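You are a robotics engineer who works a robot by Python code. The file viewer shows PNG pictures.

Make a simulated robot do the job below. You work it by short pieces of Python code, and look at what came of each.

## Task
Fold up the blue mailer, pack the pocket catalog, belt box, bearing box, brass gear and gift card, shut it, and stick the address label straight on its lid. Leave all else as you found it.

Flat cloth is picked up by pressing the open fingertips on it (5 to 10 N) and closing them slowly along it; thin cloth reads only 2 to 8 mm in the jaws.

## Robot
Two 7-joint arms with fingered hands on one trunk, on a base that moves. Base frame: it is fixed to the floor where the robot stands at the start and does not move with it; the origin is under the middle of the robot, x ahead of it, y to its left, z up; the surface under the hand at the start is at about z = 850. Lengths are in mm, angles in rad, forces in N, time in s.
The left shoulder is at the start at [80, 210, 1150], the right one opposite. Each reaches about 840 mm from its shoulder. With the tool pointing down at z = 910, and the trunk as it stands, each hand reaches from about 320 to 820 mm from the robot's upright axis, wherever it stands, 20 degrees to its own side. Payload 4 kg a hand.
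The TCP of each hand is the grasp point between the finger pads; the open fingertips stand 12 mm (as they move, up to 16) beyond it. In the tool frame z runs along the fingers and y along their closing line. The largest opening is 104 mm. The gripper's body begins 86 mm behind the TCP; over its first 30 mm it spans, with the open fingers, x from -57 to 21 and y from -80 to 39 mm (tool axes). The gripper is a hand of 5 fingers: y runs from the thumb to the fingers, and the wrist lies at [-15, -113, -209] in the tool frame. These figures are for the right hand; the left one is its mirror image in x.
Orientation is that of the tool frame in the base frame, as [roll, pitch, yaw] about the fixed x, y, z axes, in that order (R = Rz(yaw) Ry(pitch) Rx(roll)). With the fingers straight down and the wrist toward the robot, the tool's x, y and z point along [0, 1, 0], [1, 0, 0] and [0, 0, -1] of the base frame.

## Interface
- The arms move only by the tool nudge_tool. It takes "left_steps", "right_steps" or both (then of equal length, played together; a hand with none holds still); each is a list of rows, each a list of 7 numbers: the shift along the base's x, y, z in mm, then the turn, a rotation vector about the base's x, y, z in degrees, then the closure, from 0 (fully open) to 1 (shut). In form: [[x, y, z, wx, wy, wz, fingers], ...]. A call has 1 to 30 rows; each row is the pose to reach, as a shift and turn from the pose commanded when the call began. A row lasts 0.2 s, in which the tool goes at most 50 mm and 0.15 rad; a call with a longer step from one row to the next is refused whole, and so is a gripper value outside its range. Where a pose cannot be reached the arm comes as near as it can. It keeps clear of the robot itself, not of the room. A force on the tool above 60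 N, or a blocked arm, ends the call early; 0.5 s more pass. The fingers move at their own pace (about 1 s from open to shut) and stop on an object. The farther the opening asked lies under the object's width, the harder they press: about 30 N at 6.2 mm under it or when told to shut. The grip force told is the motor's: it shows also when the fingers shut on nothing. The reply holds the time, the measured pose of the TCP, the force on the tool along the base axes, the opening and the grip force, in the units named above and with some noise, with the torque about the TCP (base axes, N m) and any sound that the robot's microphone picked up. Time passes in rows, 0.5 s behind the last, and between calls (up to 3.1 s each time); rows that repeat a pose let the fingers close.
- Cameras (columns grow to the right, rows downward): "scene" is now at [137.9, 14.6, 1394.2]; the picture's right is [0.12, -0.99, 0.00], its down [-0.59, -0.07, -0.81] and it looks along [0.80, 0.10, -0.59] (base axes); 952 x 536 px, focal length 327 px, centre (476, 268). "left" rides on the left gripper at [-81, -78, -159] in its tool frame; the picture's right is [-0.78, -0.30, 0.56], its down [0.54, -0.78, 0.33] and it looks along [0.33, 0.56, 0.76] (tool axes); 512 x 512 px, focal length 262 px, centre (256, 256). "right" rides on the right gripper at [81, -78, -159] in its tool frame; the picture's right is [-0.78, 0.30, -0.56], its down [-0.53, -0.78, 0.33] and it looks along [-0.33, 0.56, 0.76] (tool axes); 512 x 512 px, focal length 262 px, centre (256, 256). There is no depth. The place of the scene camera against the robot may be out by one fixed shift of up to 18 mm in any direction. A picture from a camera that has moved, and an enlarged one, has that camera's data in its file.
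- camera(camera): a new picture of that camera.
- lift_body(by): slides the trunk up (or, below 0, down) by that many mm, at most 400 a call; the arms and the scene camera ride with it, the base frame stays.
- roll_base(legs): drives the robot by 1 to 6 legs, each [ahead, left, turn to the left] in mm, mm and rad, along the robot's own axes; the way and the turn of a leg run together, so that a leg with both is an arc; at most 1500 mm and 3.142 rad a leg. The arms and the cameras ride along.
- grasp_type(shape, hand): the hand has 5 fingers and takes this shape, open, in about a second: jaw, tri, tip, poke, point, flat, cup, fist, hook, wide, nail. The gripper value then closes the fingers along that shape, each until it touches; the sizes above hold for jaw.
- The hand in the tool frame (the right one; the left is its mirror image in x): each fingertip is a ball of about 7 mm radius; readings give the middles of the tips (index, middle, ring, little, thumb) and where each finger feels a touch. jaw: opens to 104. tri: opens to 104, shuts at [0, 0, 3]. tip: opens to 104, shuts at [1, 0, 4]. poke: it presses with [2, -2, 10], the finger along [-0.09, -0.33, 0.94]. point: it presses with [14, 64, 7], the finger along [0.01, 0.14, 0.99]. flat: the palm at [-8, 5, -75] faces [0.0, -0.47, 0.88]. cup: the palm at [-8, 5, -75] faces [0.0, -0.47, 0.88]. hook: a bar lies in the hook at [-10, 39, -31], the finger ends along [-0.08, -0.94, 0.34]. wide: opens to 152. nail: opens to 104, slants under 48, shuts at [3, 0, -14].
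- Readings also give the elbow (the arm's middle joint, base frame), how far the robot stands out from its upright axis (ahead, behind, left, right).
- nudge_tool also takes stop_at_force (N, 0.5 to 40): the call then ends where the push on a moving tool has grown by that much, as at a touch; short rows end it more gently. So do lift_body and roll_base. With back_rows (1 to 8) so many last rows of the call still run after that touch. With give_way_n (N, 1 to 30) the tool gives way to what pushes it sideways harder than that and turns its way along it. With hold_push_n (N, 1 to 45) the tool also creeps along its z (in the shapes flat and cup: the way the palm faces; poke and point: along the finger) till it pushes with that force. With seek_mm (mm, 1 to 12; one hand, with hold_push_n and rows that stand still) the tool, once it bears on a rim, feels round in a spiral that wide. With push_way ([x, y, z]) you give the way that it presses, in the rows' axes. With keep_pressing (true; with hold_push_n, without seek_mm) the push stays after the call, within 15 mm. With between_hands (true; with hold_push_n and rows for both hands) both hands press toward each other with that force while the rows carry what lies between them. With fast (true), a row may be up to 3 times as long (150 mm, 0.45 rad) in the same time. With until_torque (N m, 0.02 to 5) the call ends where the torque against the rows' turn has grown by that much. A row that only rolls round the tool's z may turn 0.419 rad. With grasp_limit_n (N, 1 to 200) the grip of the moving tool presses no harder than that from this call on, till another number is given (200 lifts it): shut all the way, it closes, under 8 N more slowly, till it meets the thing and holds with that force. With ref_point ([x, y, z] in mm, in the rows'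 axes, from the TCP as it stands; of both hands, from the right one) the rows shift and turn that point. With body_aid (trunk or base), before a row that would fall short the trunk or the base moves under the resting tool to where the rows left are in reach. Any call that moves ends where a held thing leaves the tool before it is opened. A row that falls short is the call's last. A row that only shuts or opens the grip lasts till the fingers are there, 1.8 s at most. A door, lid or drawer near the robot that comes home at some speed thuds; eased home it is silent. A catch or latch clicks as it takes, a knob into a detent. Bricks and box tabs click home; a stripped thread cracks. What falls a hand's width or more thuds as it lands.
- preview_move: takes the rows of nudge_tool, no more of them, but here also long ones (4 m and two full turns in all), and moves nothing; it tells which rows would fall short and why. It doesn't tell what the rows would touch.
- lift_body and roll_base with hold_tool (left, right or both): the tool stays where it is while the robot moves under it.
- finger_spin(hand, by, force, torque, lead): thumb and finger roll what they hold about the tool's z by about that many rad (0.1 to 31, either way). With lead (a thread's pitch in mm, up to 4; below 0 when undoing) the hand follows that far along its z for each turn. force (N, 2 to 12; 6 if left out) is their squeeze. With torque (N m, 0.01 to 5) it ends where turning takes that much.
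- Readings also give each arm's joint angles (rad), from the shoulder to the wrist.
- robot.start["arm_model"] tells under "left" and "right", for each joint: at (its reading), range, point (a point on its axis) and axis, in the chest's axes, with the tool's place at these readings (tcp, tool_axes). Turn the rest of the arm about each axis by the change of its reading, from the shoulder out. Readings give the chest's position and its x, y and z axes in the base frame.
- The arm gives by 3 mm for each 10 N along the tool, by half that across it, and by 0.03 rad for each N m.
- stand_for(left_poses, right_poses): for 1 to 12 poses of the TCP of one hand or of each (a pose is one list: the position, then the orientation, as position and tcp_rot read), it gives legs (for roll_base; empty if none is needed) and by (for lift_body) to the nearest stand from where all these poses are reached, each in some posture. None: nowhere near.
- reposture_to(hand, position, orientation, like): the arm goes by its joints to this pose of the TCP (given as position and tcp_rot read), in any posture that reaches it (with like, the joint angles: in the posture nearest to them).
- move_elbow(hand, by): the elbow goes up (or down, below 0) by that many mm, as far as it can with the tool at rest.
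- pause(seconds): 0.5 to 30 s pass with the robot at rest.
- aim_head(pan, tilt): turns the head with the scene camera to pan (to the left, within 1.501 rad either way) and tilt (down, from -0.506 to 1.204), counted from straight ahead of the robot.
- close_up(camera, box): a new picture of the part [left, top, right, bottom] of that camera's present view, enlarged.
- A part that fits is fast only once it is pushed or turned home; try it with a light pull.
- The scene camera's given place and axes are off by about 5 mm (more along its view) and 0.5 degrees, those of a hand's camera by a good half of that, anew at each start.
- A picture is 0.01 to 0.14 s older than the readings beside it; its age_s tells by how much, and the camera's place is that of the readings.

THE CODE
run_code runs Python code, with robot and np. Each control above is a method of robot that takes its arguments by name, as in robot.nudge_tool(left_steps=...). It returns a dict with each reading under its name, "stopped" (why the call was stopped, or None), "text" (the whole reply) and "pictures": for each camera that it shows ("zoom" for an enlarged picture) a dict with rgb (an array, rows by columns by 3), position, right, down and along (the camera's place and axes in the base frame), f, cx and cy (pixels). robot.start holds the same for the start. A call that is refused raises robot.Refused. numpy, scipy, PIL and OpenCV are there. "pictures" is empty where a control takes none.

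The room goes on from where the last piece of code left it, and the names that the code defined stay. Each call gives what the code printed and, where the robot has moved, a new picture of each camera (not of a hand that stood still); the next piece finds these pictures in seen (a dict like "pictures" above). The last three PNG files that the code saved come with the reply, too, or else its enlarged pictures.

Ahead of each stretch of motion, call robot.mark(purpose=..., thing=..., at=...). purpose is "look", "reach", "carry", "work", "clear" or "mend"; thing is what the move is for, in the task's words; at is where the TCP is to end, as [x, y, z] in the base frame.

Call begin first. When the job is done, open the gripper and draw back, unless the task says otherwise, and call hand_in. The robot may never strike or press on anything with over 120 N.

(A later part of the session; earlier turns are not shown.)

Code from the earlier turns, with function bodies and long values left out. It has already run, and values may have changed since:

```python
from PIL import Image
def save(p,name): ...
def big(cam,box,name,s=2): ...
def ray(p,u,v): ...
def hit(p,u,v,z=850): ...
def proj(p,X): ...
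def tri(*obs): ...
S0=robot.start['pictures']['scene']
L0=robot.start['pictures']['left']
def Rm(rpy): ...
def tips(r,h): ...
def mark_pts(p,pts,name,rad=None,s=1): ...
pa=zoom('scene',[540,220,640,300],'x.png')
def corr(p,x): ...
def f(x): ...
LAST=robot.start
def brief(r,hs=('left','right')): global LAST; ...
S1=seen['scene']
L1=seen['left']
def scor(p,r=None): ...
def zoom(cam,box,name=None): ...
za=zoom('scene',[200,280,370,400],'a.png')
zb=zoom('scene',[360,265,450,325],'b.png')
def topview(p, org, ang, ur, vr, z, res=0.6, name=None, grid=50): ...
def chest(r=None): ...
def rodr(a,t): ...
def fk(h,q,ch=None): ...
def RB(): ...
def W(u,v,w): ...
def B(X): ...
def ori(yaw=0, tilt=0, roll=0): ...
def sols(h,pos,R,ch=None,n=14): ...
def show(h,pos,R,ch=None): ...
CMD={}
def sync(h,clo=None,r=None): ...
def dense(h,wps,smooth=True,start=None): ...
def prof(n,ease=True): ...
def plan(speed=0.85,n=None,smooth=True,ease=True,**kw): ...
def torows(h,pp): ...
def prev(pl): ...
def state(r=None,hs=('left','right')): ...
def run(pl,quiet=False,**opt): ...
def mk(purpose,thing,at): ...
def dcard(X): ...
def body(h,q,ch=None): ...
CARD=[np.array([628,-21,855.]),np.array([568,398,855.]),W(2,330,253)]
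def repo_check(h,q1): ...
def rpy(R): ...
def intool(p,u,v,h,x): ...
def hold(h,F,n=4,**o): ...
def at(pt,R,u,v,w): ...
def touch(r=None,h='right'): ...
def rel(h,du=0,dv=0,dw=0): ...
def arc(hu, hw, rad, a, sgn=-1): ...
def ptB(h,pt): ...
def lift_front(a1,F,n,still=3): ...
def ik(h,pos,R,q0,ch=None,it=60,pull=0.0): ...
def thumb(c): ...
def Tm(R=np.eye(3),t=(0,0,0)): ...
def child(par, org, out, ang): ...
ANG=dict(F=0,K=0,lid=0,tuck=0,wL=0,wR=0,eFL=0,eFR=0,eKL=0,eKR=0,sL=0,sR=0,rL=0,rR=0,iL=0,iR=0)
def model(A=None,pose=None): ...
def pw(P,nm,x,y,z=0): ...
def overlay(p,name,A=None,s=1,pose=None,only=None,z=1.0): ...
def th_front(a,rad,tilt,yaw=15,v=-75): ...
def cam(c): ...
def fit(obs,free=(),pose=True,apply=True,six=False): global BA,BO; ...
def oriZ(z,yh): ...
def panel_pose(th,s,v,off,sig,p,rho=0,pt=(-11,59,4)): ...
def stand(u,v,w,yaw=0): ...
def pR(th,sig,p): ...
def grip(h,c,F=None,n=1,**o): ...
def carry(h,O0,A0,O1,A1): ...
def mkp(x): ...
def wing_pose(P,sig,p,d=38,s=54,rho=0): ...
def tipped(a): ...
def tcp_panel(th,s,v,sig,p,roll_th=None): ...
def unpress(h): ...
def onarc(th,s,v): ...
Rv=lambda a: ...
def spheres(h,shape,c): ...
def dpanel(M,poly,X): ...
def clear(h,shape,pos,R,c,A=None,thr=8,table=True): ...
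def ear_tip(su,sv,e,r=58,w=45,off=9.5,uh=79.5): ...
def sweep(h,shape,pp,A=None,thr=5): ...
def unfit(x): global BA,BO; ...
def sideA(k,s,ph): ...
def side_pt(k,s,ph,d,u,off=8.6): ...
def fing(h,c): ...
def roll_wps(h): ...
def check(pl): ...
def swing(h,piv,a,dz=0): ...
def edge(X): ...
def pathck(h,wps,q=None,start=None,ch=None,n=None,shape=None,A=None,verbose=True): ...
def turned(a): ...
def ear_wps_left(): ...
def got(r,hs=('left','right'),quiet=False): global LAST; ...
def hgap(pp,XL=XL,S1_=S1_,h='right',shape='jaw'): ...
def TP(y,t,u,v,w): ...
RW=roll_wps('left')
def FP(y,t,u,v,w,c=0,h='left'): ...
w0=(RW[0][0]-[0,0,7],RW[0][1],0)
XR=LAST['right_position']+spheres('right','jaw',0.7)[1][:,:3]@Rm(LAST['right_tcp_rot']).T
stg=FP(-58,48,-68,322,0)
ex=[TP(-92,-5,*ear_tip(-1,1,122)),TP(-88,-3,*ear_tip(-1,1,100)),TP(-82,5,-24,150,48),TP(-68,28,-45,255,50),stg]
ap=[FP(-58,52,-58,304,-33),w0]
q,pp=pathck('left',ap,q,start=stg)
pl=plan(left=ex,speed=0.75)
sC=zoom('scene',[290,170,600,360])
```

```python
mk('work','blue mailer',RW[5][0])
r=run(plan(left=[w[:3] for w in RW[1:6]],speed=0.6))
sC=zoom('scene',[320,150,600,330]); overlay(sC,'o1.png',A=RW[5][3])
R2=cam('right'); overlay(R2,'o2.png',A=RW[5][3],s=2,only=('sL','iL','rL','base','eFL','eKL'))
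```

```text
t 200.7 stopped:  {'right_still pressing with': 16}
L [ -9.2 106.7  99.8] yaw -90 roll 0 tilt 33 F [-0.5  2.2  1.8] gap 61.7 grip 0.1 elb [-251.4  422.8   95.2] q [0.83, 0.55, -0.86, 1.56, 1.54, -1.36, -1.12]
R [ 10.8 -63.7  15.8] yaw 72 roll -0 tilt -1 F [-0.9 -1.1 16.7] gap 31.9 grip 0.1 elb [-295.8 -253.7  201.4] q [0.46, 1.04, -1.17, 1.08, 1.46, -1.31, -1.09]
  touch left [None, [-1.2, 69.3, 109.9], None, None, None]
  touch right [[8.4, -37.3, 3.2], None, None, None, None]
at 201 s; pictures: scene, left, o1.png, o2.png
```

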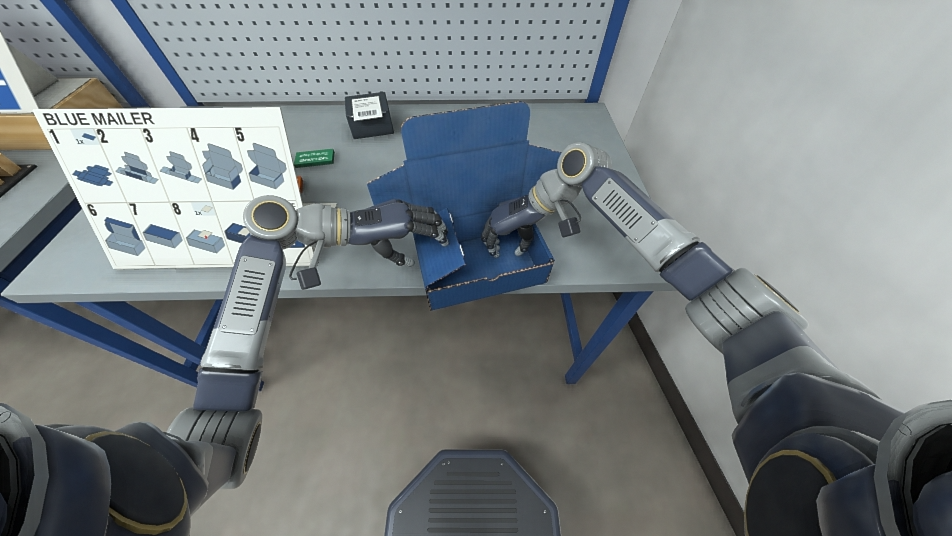

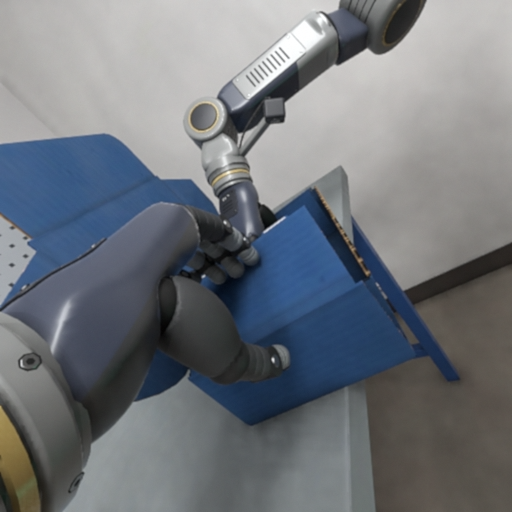

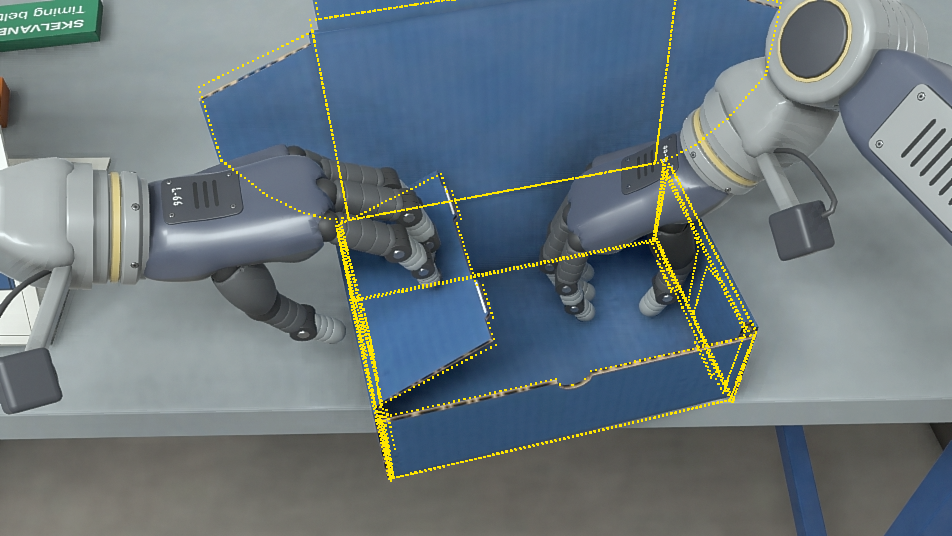

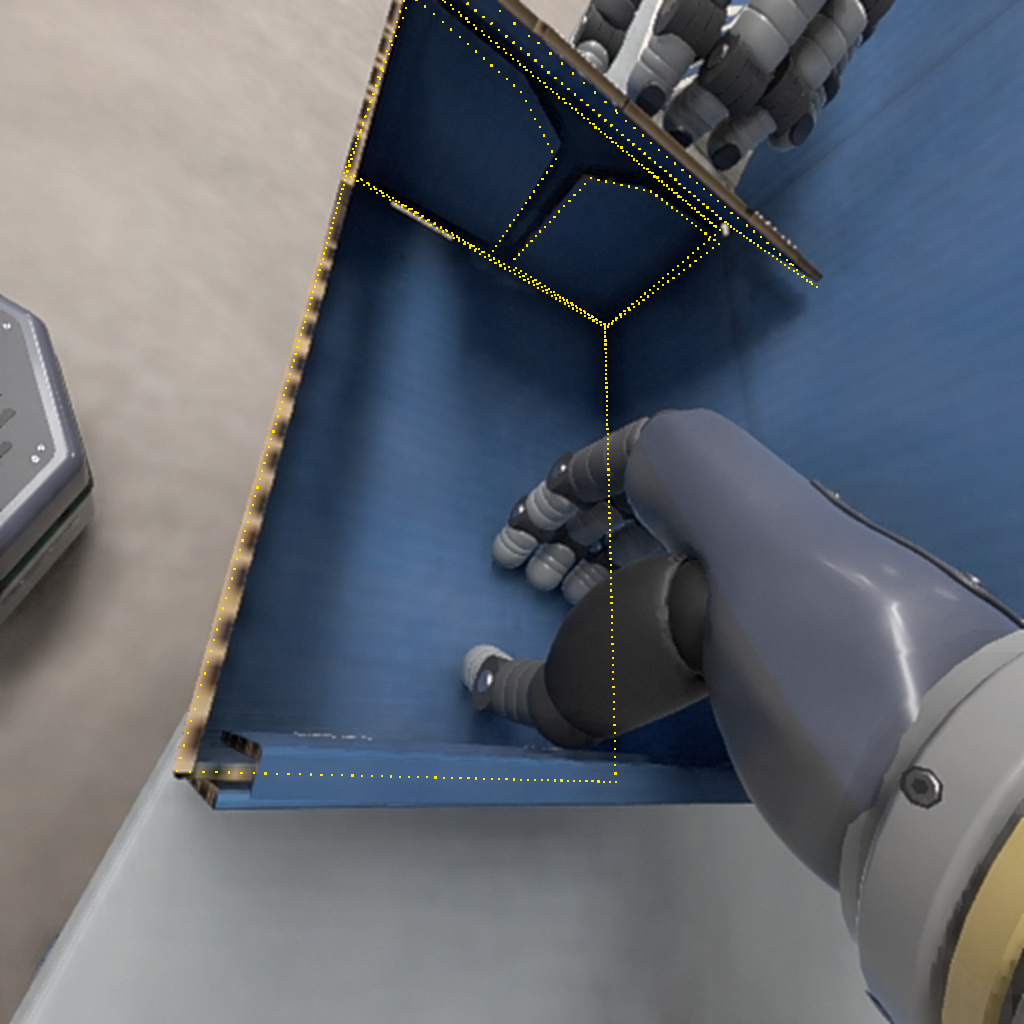

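```python
print(B(LAST['left_position'])-B(CMD['left'][0]))
sync('left')
mk('work','blue mailer',RW[10][0])
r=run(plan(left=[w[:3] for w in RW[6:9]],n=10),grasp_limit_n=30)
R2=cam('right'); overlay(R2,'o2.png',A=RW[8][3],s=2,only=('sL','iL','rL','base','eFL','eKL'))
if not r['stopped']:
    r=run(plan(left=[RW[9][:3],RW[10][:3],(RW[10][0],RW[10][1],1.0)],n=7),grasp_limit_n=30)
    zR=zoom('right',[150,0,390,240],'z1.png')
```

```text
[-2.2 -0.3  2.9]
t 203.3 stopped:  {'right_still pressing with': 16}
L [ -4.  104.4  43.4] yaw -90 roll 0 tilt 5 F [-0.2  0.4  3.6] gap 36.6 grip 6.7 elb [-195.8  423.7  128.4] q [0.67, 0.73, -1.0, 1.54, 1.18, -1.41, -0.81]
R [ 11.2 -65.2  16.3] yaw 72 roll -0 tilt -1 F [-0.3 -3.8 17.2] gap 31.5 grip 0.1 elb [-295.8 -253.7  201.4] q [0.46, 1.04, -1.17, 1.08, 1.46, -1.31, -1.09]
  touch left [[-10.5, 83.4, 38.0], None, None, None, [-4.2, 120.1, 39.4]]
  touch right [[8.9, -41.0, 3.8], None, None, None, None]
t 205.5 stopped:  {'left_mean force': [4.2, -4.1, 14.52], 'right_mean force': [1.29, -4.43, 16.1], 'right_still pressing with': 16}
L [ -5.6 111.7  37.9] yaw -90 roll 1 tilt -0 F [ 3.3 -5.6 14.3] gap 21.9 grip 30.0 elb [-186.6  425.2  135.4] q [0.67, 0.77, -1.05, 1.54, 1.14, -1.43, -0.77]
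R [ 11.6 -67.8  15.2] yaw 72 roll -0 tilt -1 F [ 0.1 -4.7 17.6] gap 32.9 grip 0.0 elb [-299.  -252.9  200.5] q [0.46, 1.04, -1.17, 1.08, 1.46, -1.31, -1.09]
  touch left [[-12.3, 95.9, 34.2], [6.6, 97.3, 31.6], [21.0, 98.0, 37.3], None, [-5.3, 120.9, 35.9]]
  touch right [[10.6, -41.2, 2.5], None, None, None, None]
  !! left off by [ 1.4 -5.   3.7]
at 206 s; pictures: scene, left, o2.png, z1.png
```

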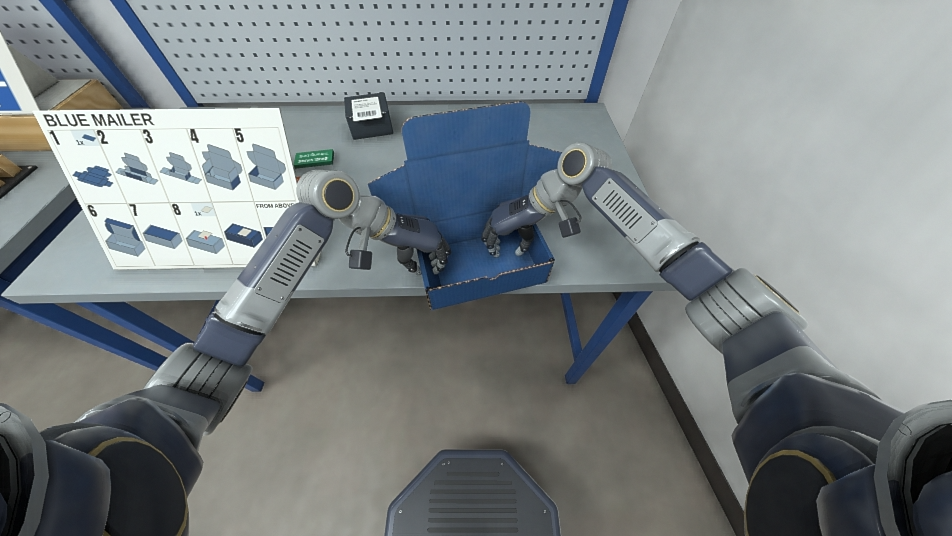

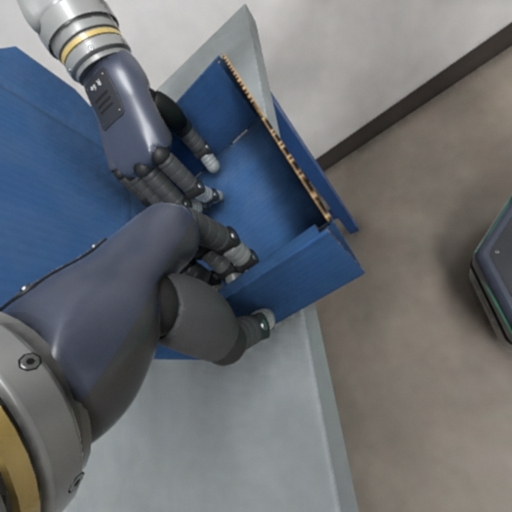

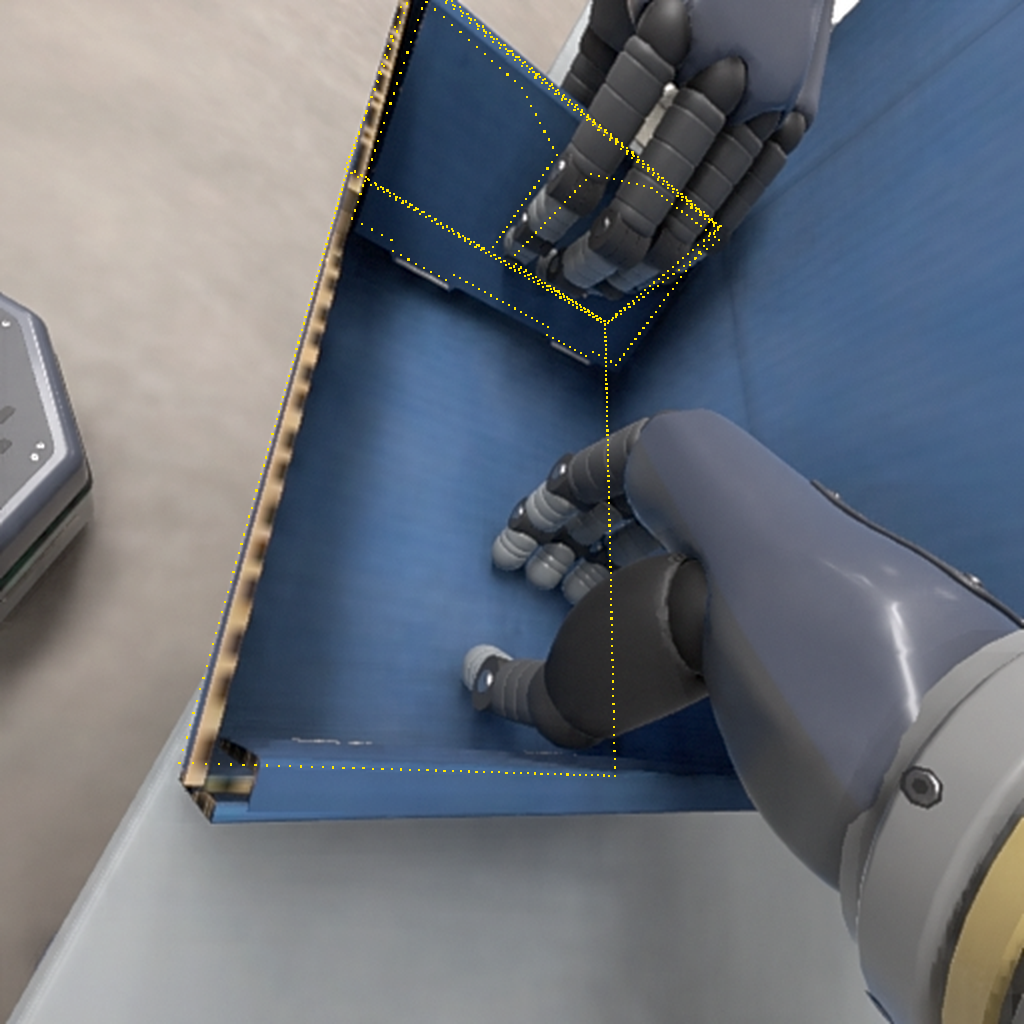

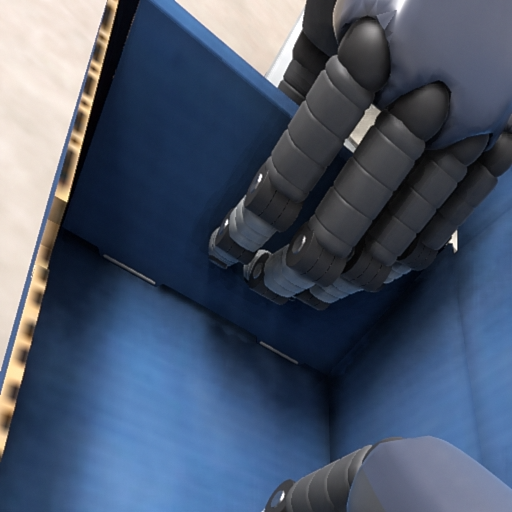

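```python
mk('work','blue mailer',rel('left',0,-1,7))
r=run(plan(left=[(rel('left',0,-1,7),None,1.0)],n=3),grasp_limit_n=30)
zR=zoom('right',[150,0,390,240],'z1.png'); overlay(zR,'o2.png',A=sideA('L',90,180),s=2,only=('slot11','slot-11','base'))
```

```text
t 206.4 stopped:  {'right_still pressing with': 16}
L [ -5.4 112.1  38.5] yaw -90 roll 0 tilt -1 F [ 0.9 -2.7  3.2] gap 21.2 grip 30.0 elb [-186.6  426.2  137.7] q [0.66, 0.78, -1.05, 1.54, 1.14, -1.44, -0.76]
R [ 10.2 -65.7  16.4] yaw 72 roll -0 tilt -1 F [-0.7 -4.3 15.4] gap 31.2 grip 0.1 elb [-298.7 -255.8  199.6] q [0.46, 1.04, -1.17, 1.08, 1.46, -1.31, -1.09]
  touch left [[-12.3, 97.2, 32.5], [6.9, 97.5, 34.1], [22.2, 99.0, 37.4], None, [-5.3, 120.3, 37.1]]
  touch right [[8.2, -39.8, 3.3], None, None, None, None]
  !! left off by [ 1.6 -3.5 -2.7]
at 206 s; pictures: scene, z1.png, o2.png
```

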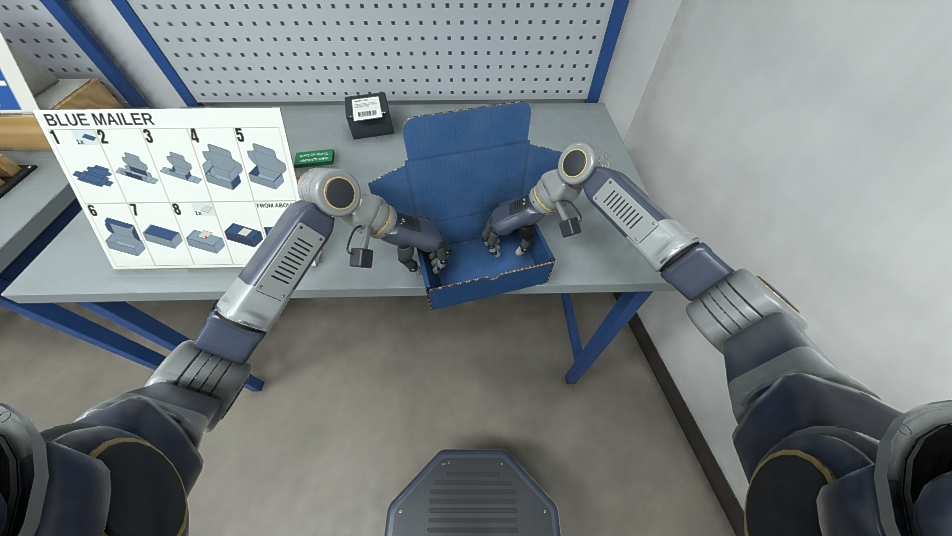

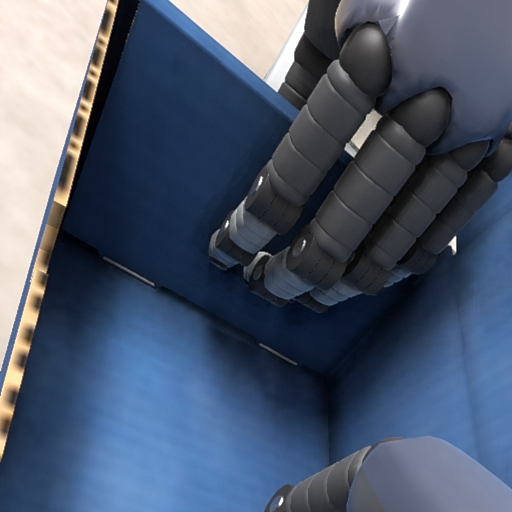

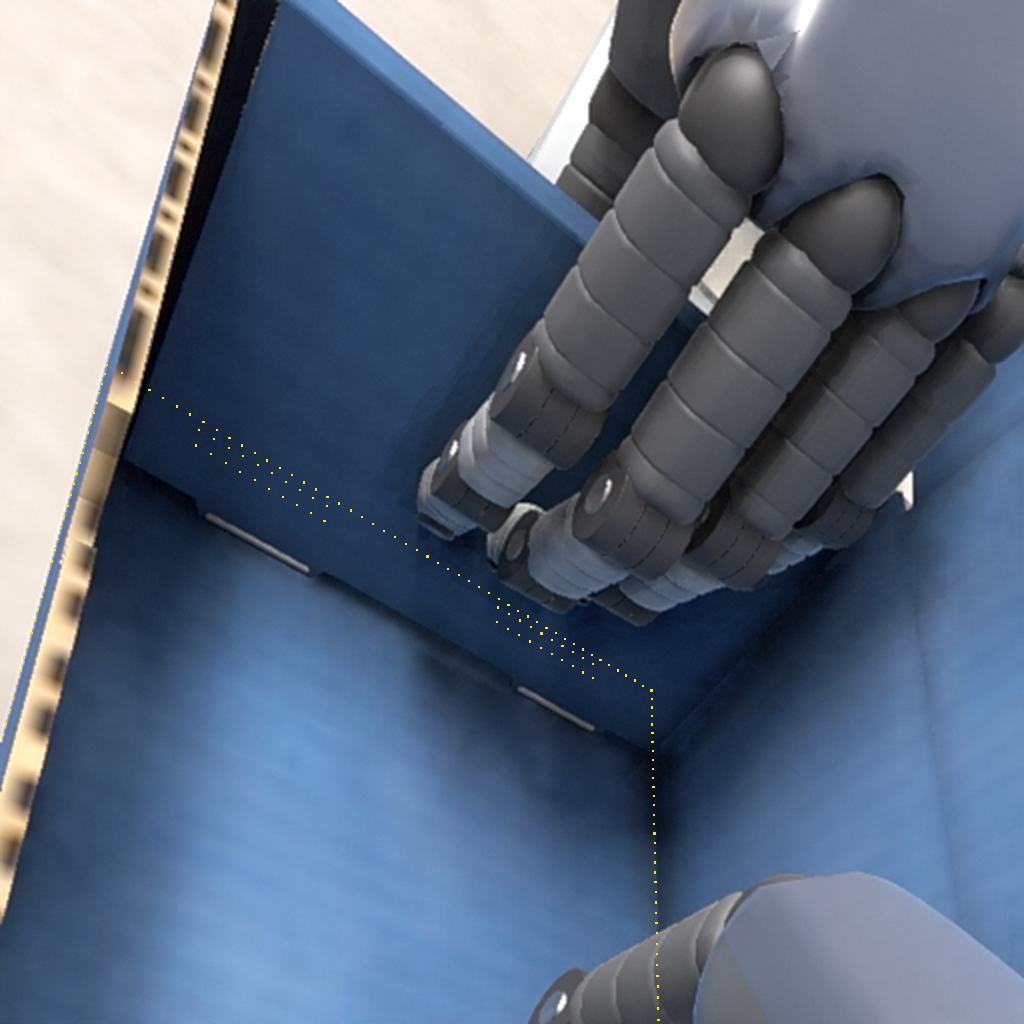

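```python
zL=zoom('left',[270,190,380,300],'z2.png'); zS=zoom('scene',[405,270,465,320],'z1.png')
overlay(zL,'o2.png',A=sideA('L',90,166),s=2,only=('sL','rL','iL','F','eFL'))
for px in ((207,516),(310,571),(518,689),(594,729)): print(B(hit(zR,px[0]/2,px[1]/2,853.5)))
```

```text
[-50.8  93.    3.5]
[-26.5  93.7   3.5]
[31.1 93.   3.5]
[55.5 93.7  3.5]
at 206 s; pictures: z2.png, z1.png, o2.png
```

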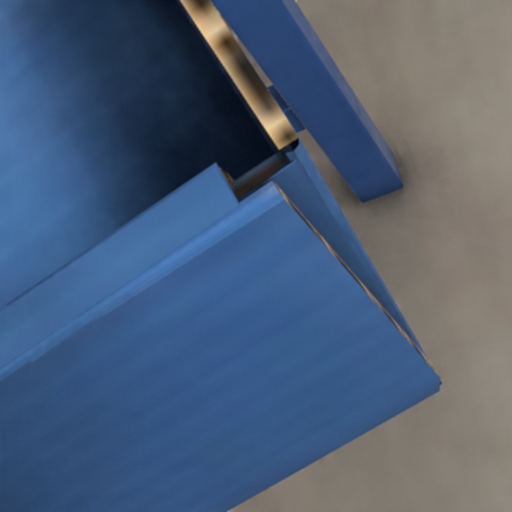

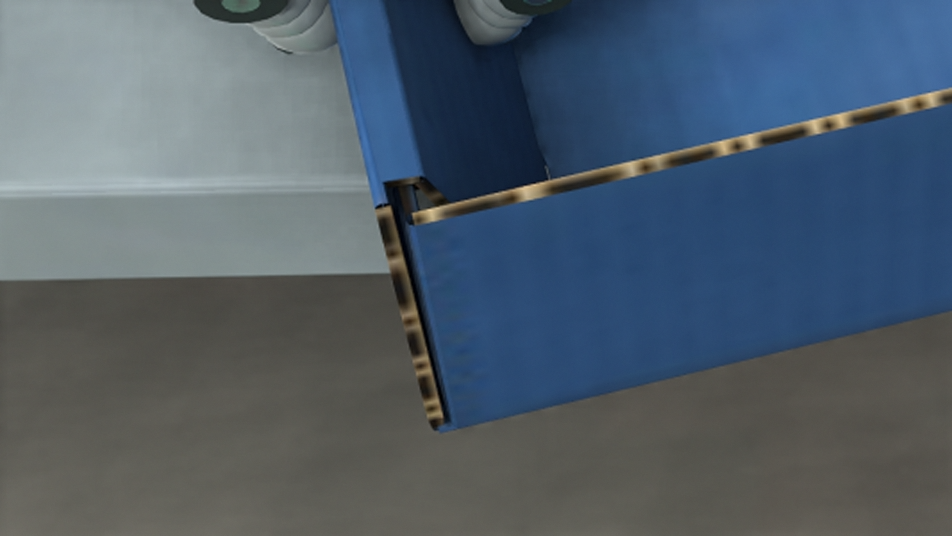

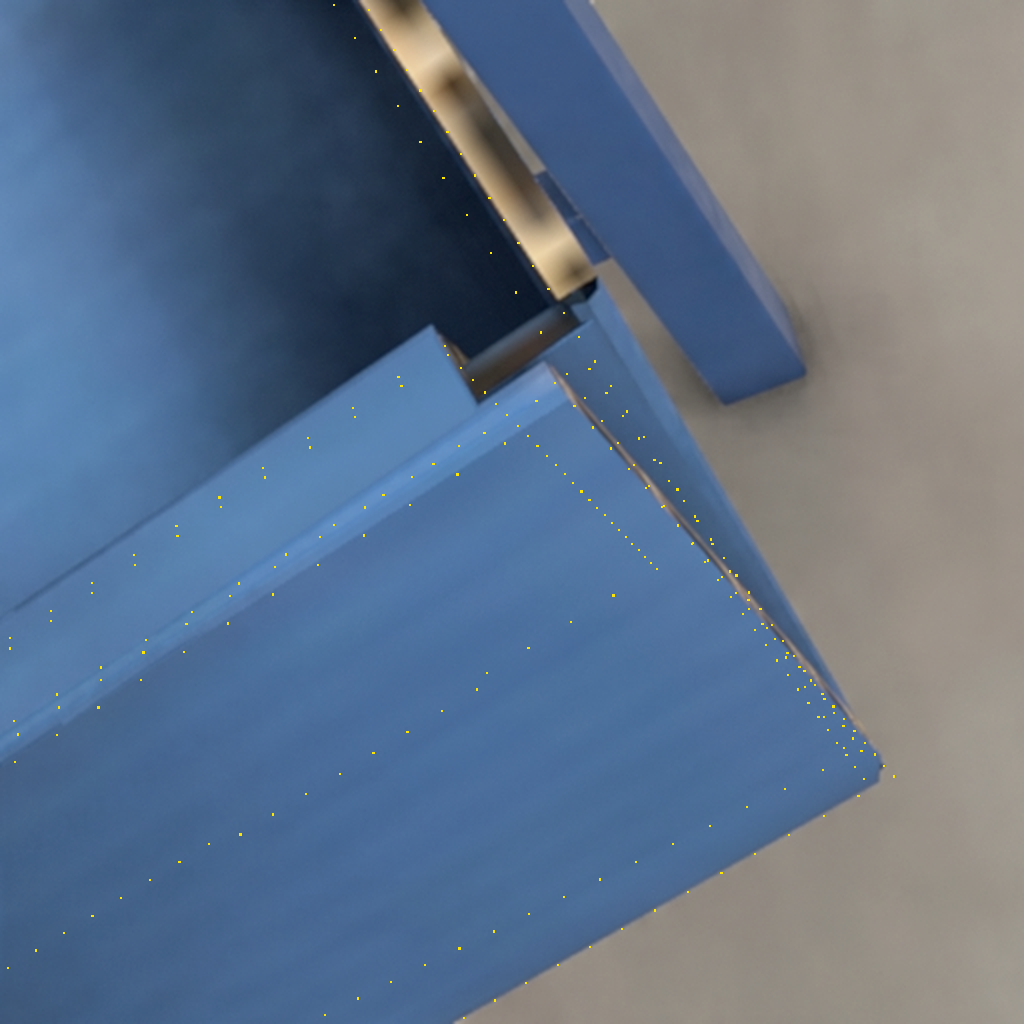

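```python
p0,R0,_=CMD['left']
th=np.array([0,-18,3.]); TH=p0+R0@th
wps=[]
for t in (5,10):
    R=ori(-90,t); wps.append((TH-R@th,R,1.0))
mk('work','blue mailer',wps[-1][0])
r=run(plan(left=wps,n=4),grasp_limit_n=200)
zR=zoom('right',[150,0,390,240],'z1.png')
```

```text
t 207.8 stopped:  {'right_still pressing with': 16}
L [ -6.1 118.9  40.2] yaw -90 roll -0 tilt 10 F [-0.3  4.9 -0.7] gap 11.1 grip 30.4 elb [-217.4  432.3  116.9] q [0.76, 0.67, -1.0, 1.55, 1.23, -1.4, -0.92]
R [ 10.5 -64.6  14.4] yaw 72 roll -0 tilt -2 F [-1.8 -2.9 14.7] gap 34.3 grip 0.1 elb [-298.7 -255.8  199.6] q [0.46, 1.03, -1.17, 1.08, 1.45, -1.31, -1.09]
  touch left [[-13.6, 111.9, 39.6], [4.2, 111.7, 39.3], [20.9, 112.7, 42.8], [37.1, 112.1, 53.8], [-7.2, 121.3, 38.3]]
  touch right [[7.5, -40.0, 2.7], [23.5, -46.8, 3.2], None, None, None]
  !! left off by [ 0.9  2.5 -4.5]
at 208 s; pictures: scene, right, left, z1.png
```

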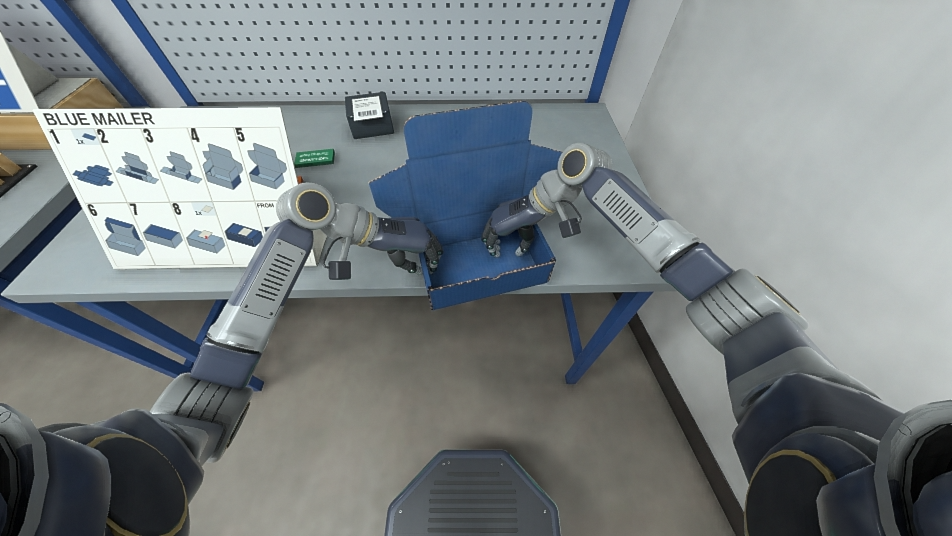

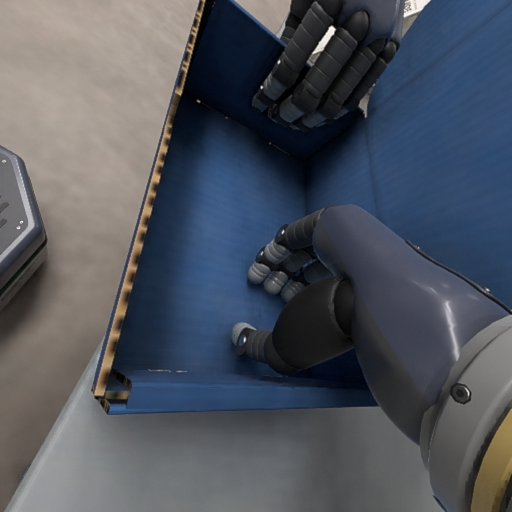

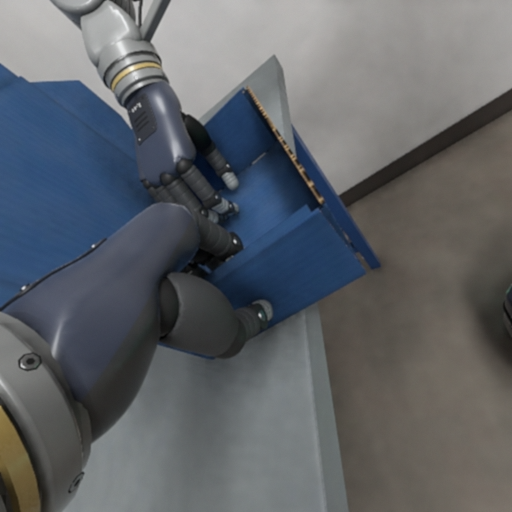

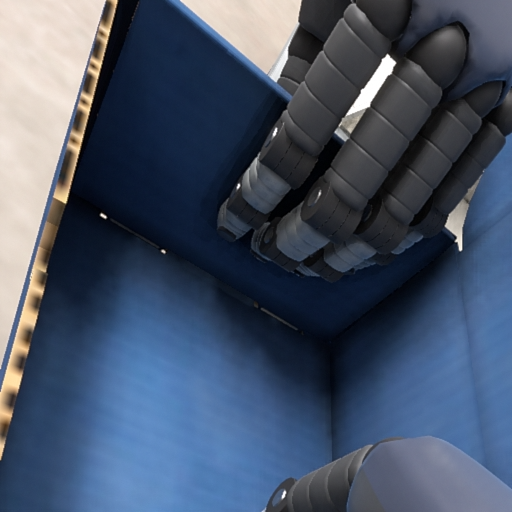

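```python
R=ori(-90,0)
wps=[(W(-7,115.5,40),R,1.0)]
mk('work','blue mailer',wps[-1][0])
r=run(plan(left=wps,n=3),grasp_limit_n=30)
zR=zoom('right',[170,60,330,220],'z1.png')
import types
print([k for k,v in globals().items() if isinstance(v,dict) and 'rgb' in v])
```

```text
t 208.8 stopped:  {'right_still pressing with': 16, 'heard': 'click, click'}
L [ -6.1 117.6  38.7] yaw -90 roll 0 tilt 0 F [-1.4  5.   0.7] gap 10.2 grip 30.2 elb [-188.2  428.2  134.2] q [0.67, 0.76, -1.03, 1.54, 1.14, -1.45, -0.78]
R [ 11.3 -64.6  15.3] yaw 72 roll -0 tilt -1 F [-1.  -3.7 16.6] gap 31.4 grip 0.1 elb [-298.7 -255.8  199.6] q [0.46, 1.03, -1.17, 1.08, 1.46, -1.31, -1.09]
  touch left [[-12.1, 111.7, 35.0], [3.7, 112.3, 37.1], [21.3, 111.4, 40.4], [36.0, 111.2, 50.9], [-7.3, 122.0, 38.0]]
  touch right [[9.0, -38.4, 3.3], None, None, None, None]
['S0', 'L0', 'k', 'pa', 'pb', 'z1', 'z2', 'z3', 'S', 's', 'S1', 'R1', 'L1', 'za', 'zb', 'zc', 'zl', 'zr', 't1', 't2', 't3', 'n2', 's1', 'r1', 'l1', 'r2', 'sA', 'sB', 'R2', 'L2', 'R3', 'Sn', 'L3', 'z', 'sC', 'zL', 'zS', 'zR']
at 209 s; pictures: scene, right, left, z1.png
```

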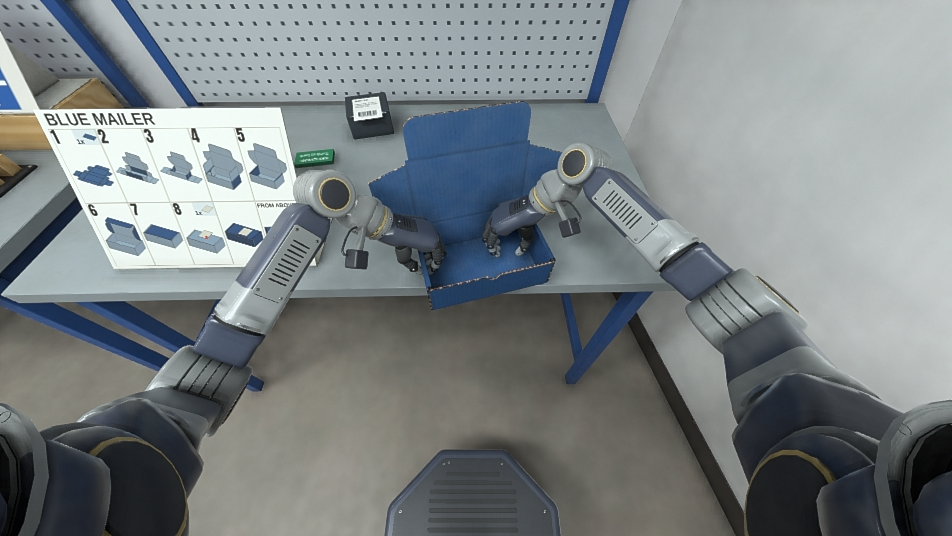

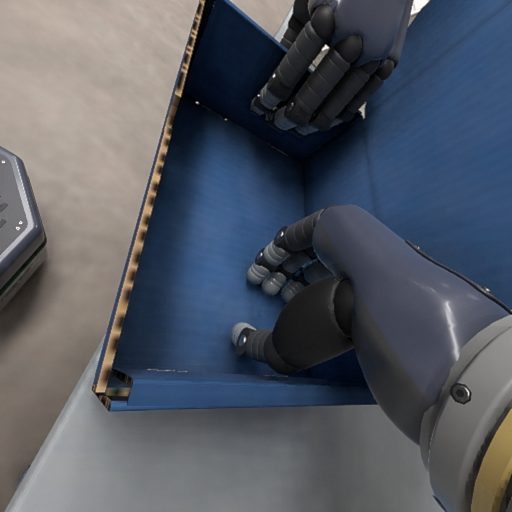

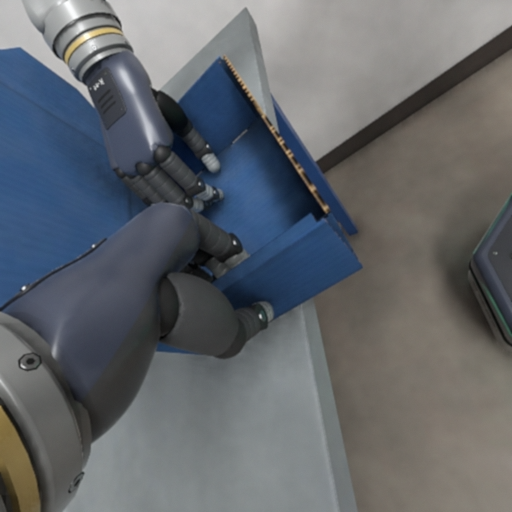

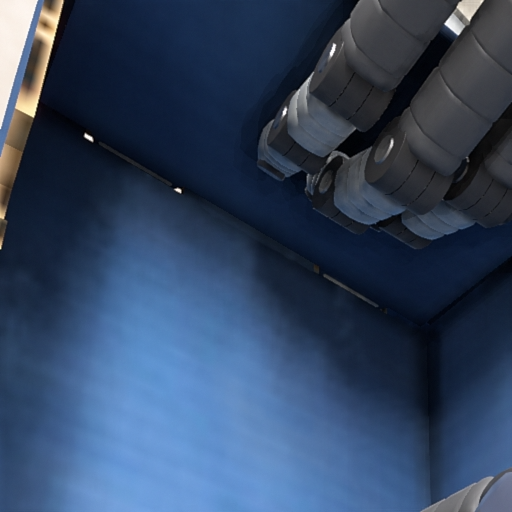

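```python
for k in ('S0','S1','za','zb','zc','L0','L1','pa','pb','z1','z2','z3','S'):
    p=globals()[k]; print(k,p['rgb'].shape,np.round(p['position']),np.round(p['along'],2),round(p['f']))
save(S1,'a.png'); save(za,'b.png'); save(zb,'c.png')
```

```text
S0 (536, 952, 3) [ 138.   15. 1394.] [ 0.8  0.1 -0.6] 327
S1 (536, 952, 3) [ 463. -364. 1563.] [ 0.8  0.2 -0.6] 327
za (536, 952, 3) [ 457. -364. 1553.] [ 0.8  0.2 -0.6] 1462
zb (536, 952, 3) [ 457. -364. 1553.] [ 0.8  0.2 -0.6] 2923
zc (536, 952, 3) [ 457. -364. 1553.] [ 0.8  0.2 -0.6] 763
L0 (512, 512, 3) [ 328.  238. 1232.] [ 0.6  0.3 -0.8] 262
L1 (512, 512, 3) [ 628. -119. 1403.] [ 0.5  0.4 -0.8] 262
pa (536, 952, 3) [ 138.   15. 1394.] [ 0.8  0.1 -0.6] 2192
pb (536, 952, 3) [ 138.   15. 1394.] [ 0.8  0.1 -0.6] 1670
z1 (512, 512, 3) [ 328.  238. 1232.] [ 0.6  0.3 -0.8] 1862
z2 (512, 512, 3) [ 520.  -28. 1228.] [ 0.6 -0.3 -0.8] 1862
z3 (536, 952, 3) [ 138.   15. 1394.] [ 0.8  0.1 -0.6] 3189
S (536, 952, 3) [ 132.   14. 1385.] [ 0.8  0.1 -0.6] 327
at 209 s; pictures: a.png, b.png, c.png
```

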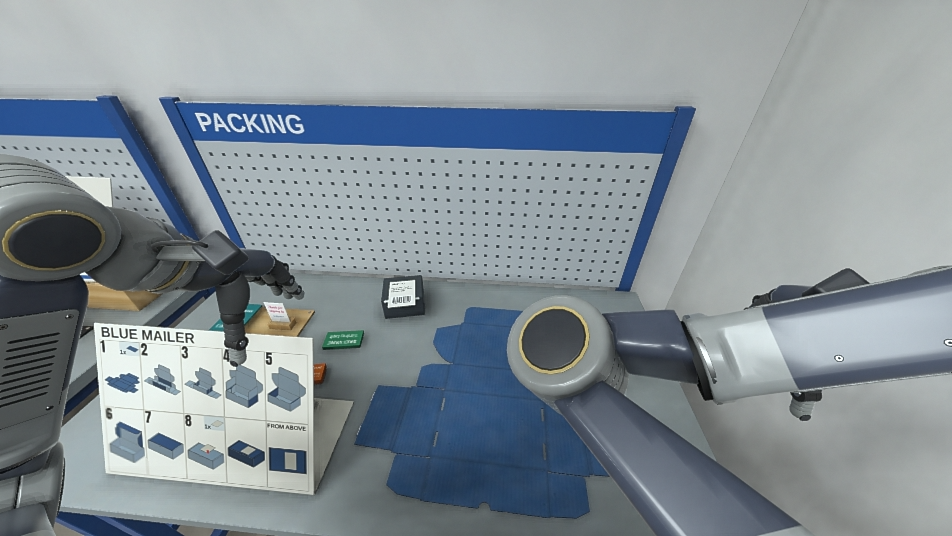

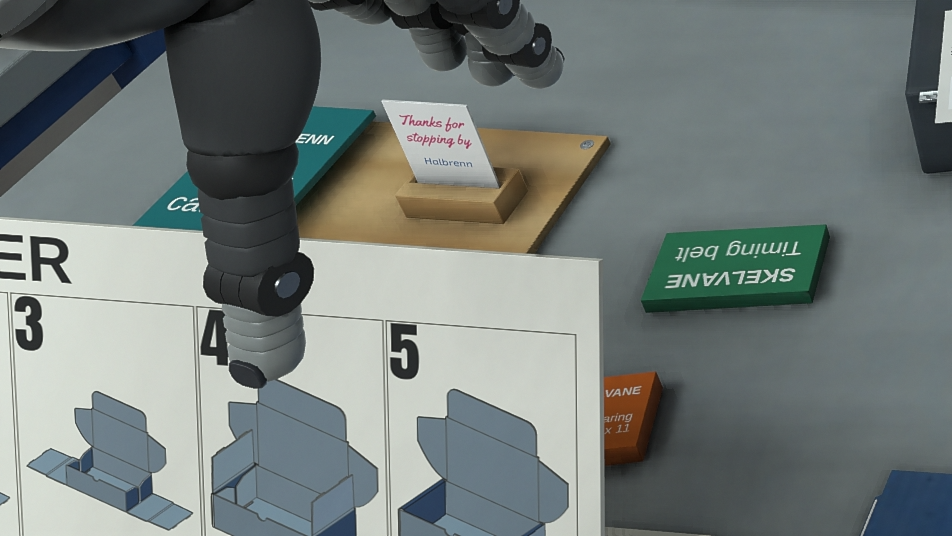

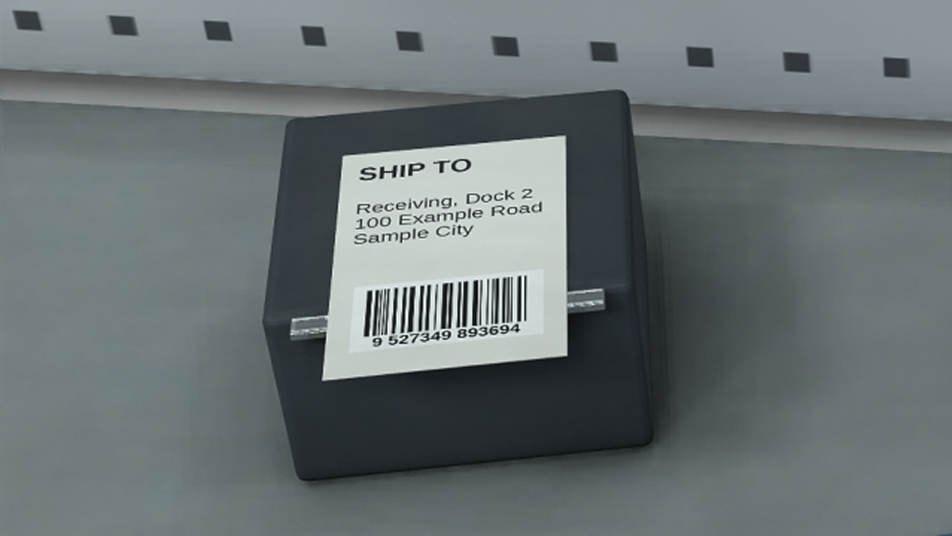

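```python
save(S0,'a.png'); Image.fromarray(np.hstack([L0['rgb'],L1['rgb']])).resize((2048,1024),Image.LANCZOS).save('b.png'); save(pa,'c.png')
print(CARD)
```

```text
[array([628., -21., 855.]), array([568., 398., 855.]), array([ 796.5,   13.1, 1103. ])]
at 209 s; pictures: a.png, c.png
```

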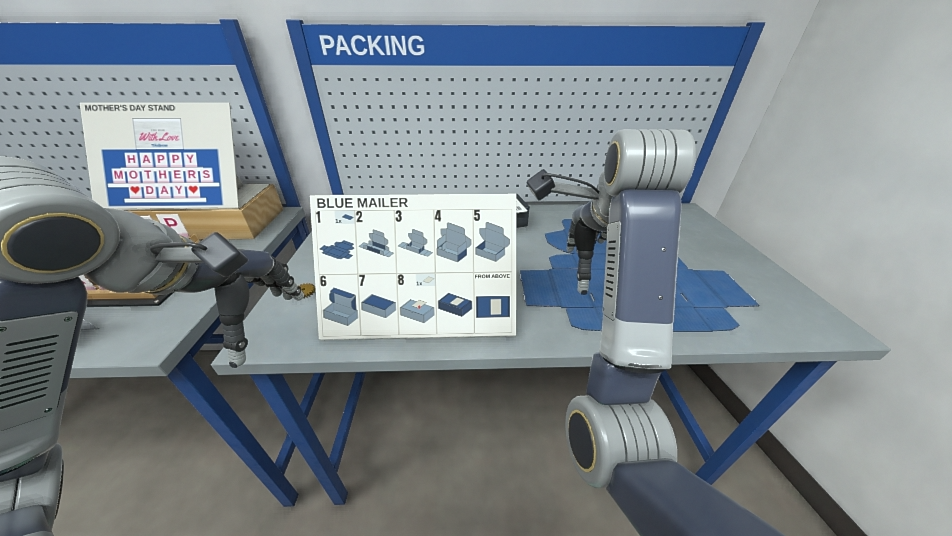

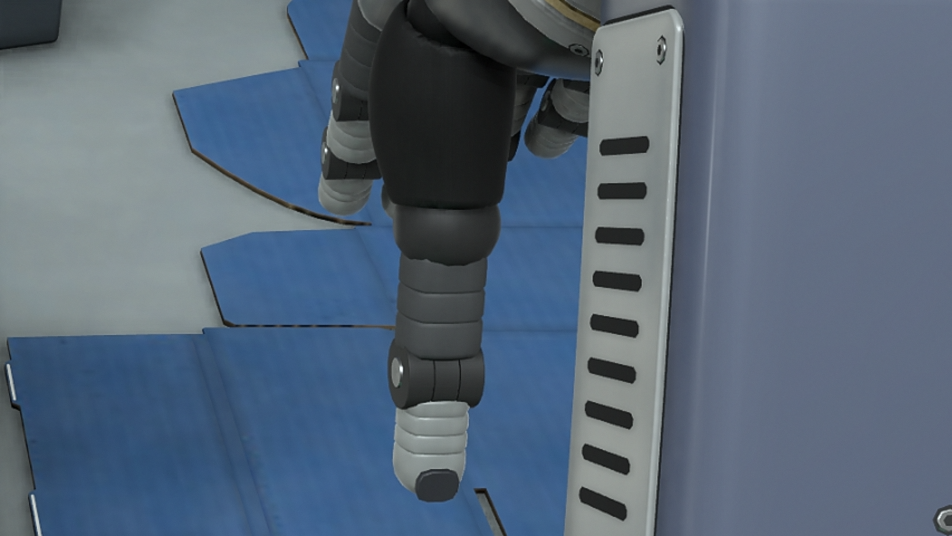

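View /b.png

```text
The path /b.png does not exist. Please provide a valid path.
```

```python
import os; print(os.getcwd())
Image.fromarray(np.hstack([L0['rgb'],L1['rgb']])).resize((1536,768),Image.LANCZOS).save('d.png')
zc2=zoom('scene',[90,190,320,280],'e.png')
```

```text
/workdir/runs/start0
at 209 s; pictures: d.png, e.png
```

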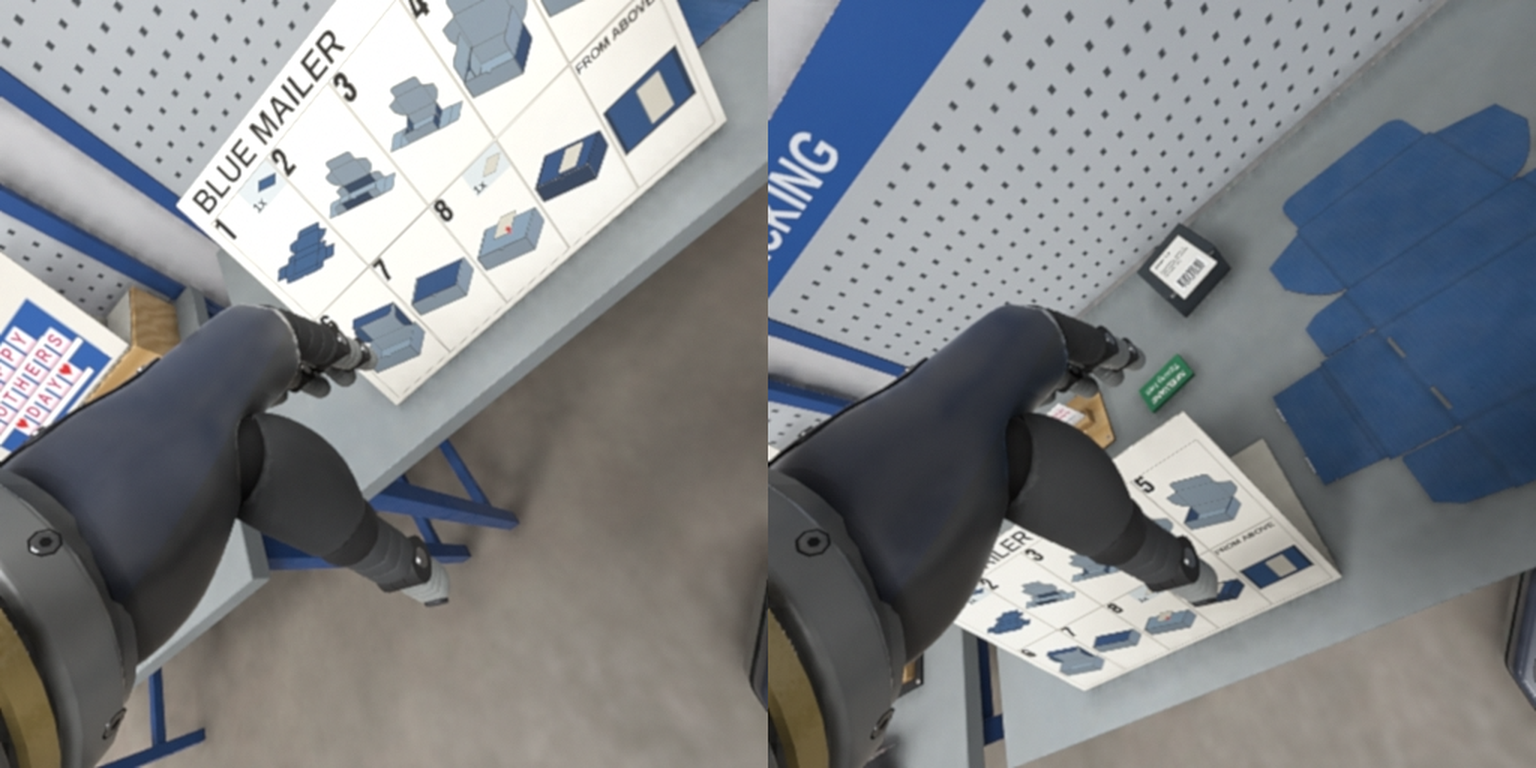

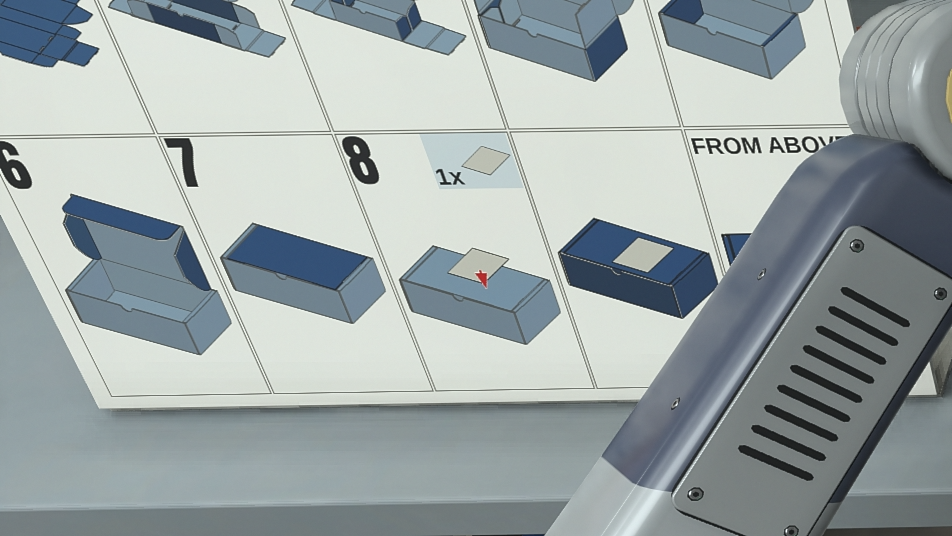

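```python
zl_=zoom('left',[170,100,270,200],'z2.png')
sC=zoom('scene',[380,170,600,330]); overlay(sC,'o1.png',A={'sL':90,'rL':90,'iL':90})
unpress('right')
wps=[(W(9,-63,80),ori(74,-1),0.7),(W(3,-76,104),ori(79,0),0.68),(W(-4,-108,104),ori(88,2),0.62),(W(-6,-117,85),ori(90,4),0.6),(W(-6,-117,38),ori(90,5),0.62)]
ANG.update(sL=90,rL=90,iL=90,eKL=90,eFL=90)
pl=plan(right=wps,speed=0.7,n=9); sweep('right','jaw',pl['right'],thr=3); check(pl)
print([B(hit(sC,u,v,850+81)) for u,v in ()])
```

```text
right 9 rows; card 376 table 73 margin 0.35 err 0.0 q [0.43, 1.09, -0.99, 0.82, 1.57, -1.63, -1.57] elb [-290.5 -252.   211. ]
[]
at 209 s; pictures: z2.png, o1.png
```

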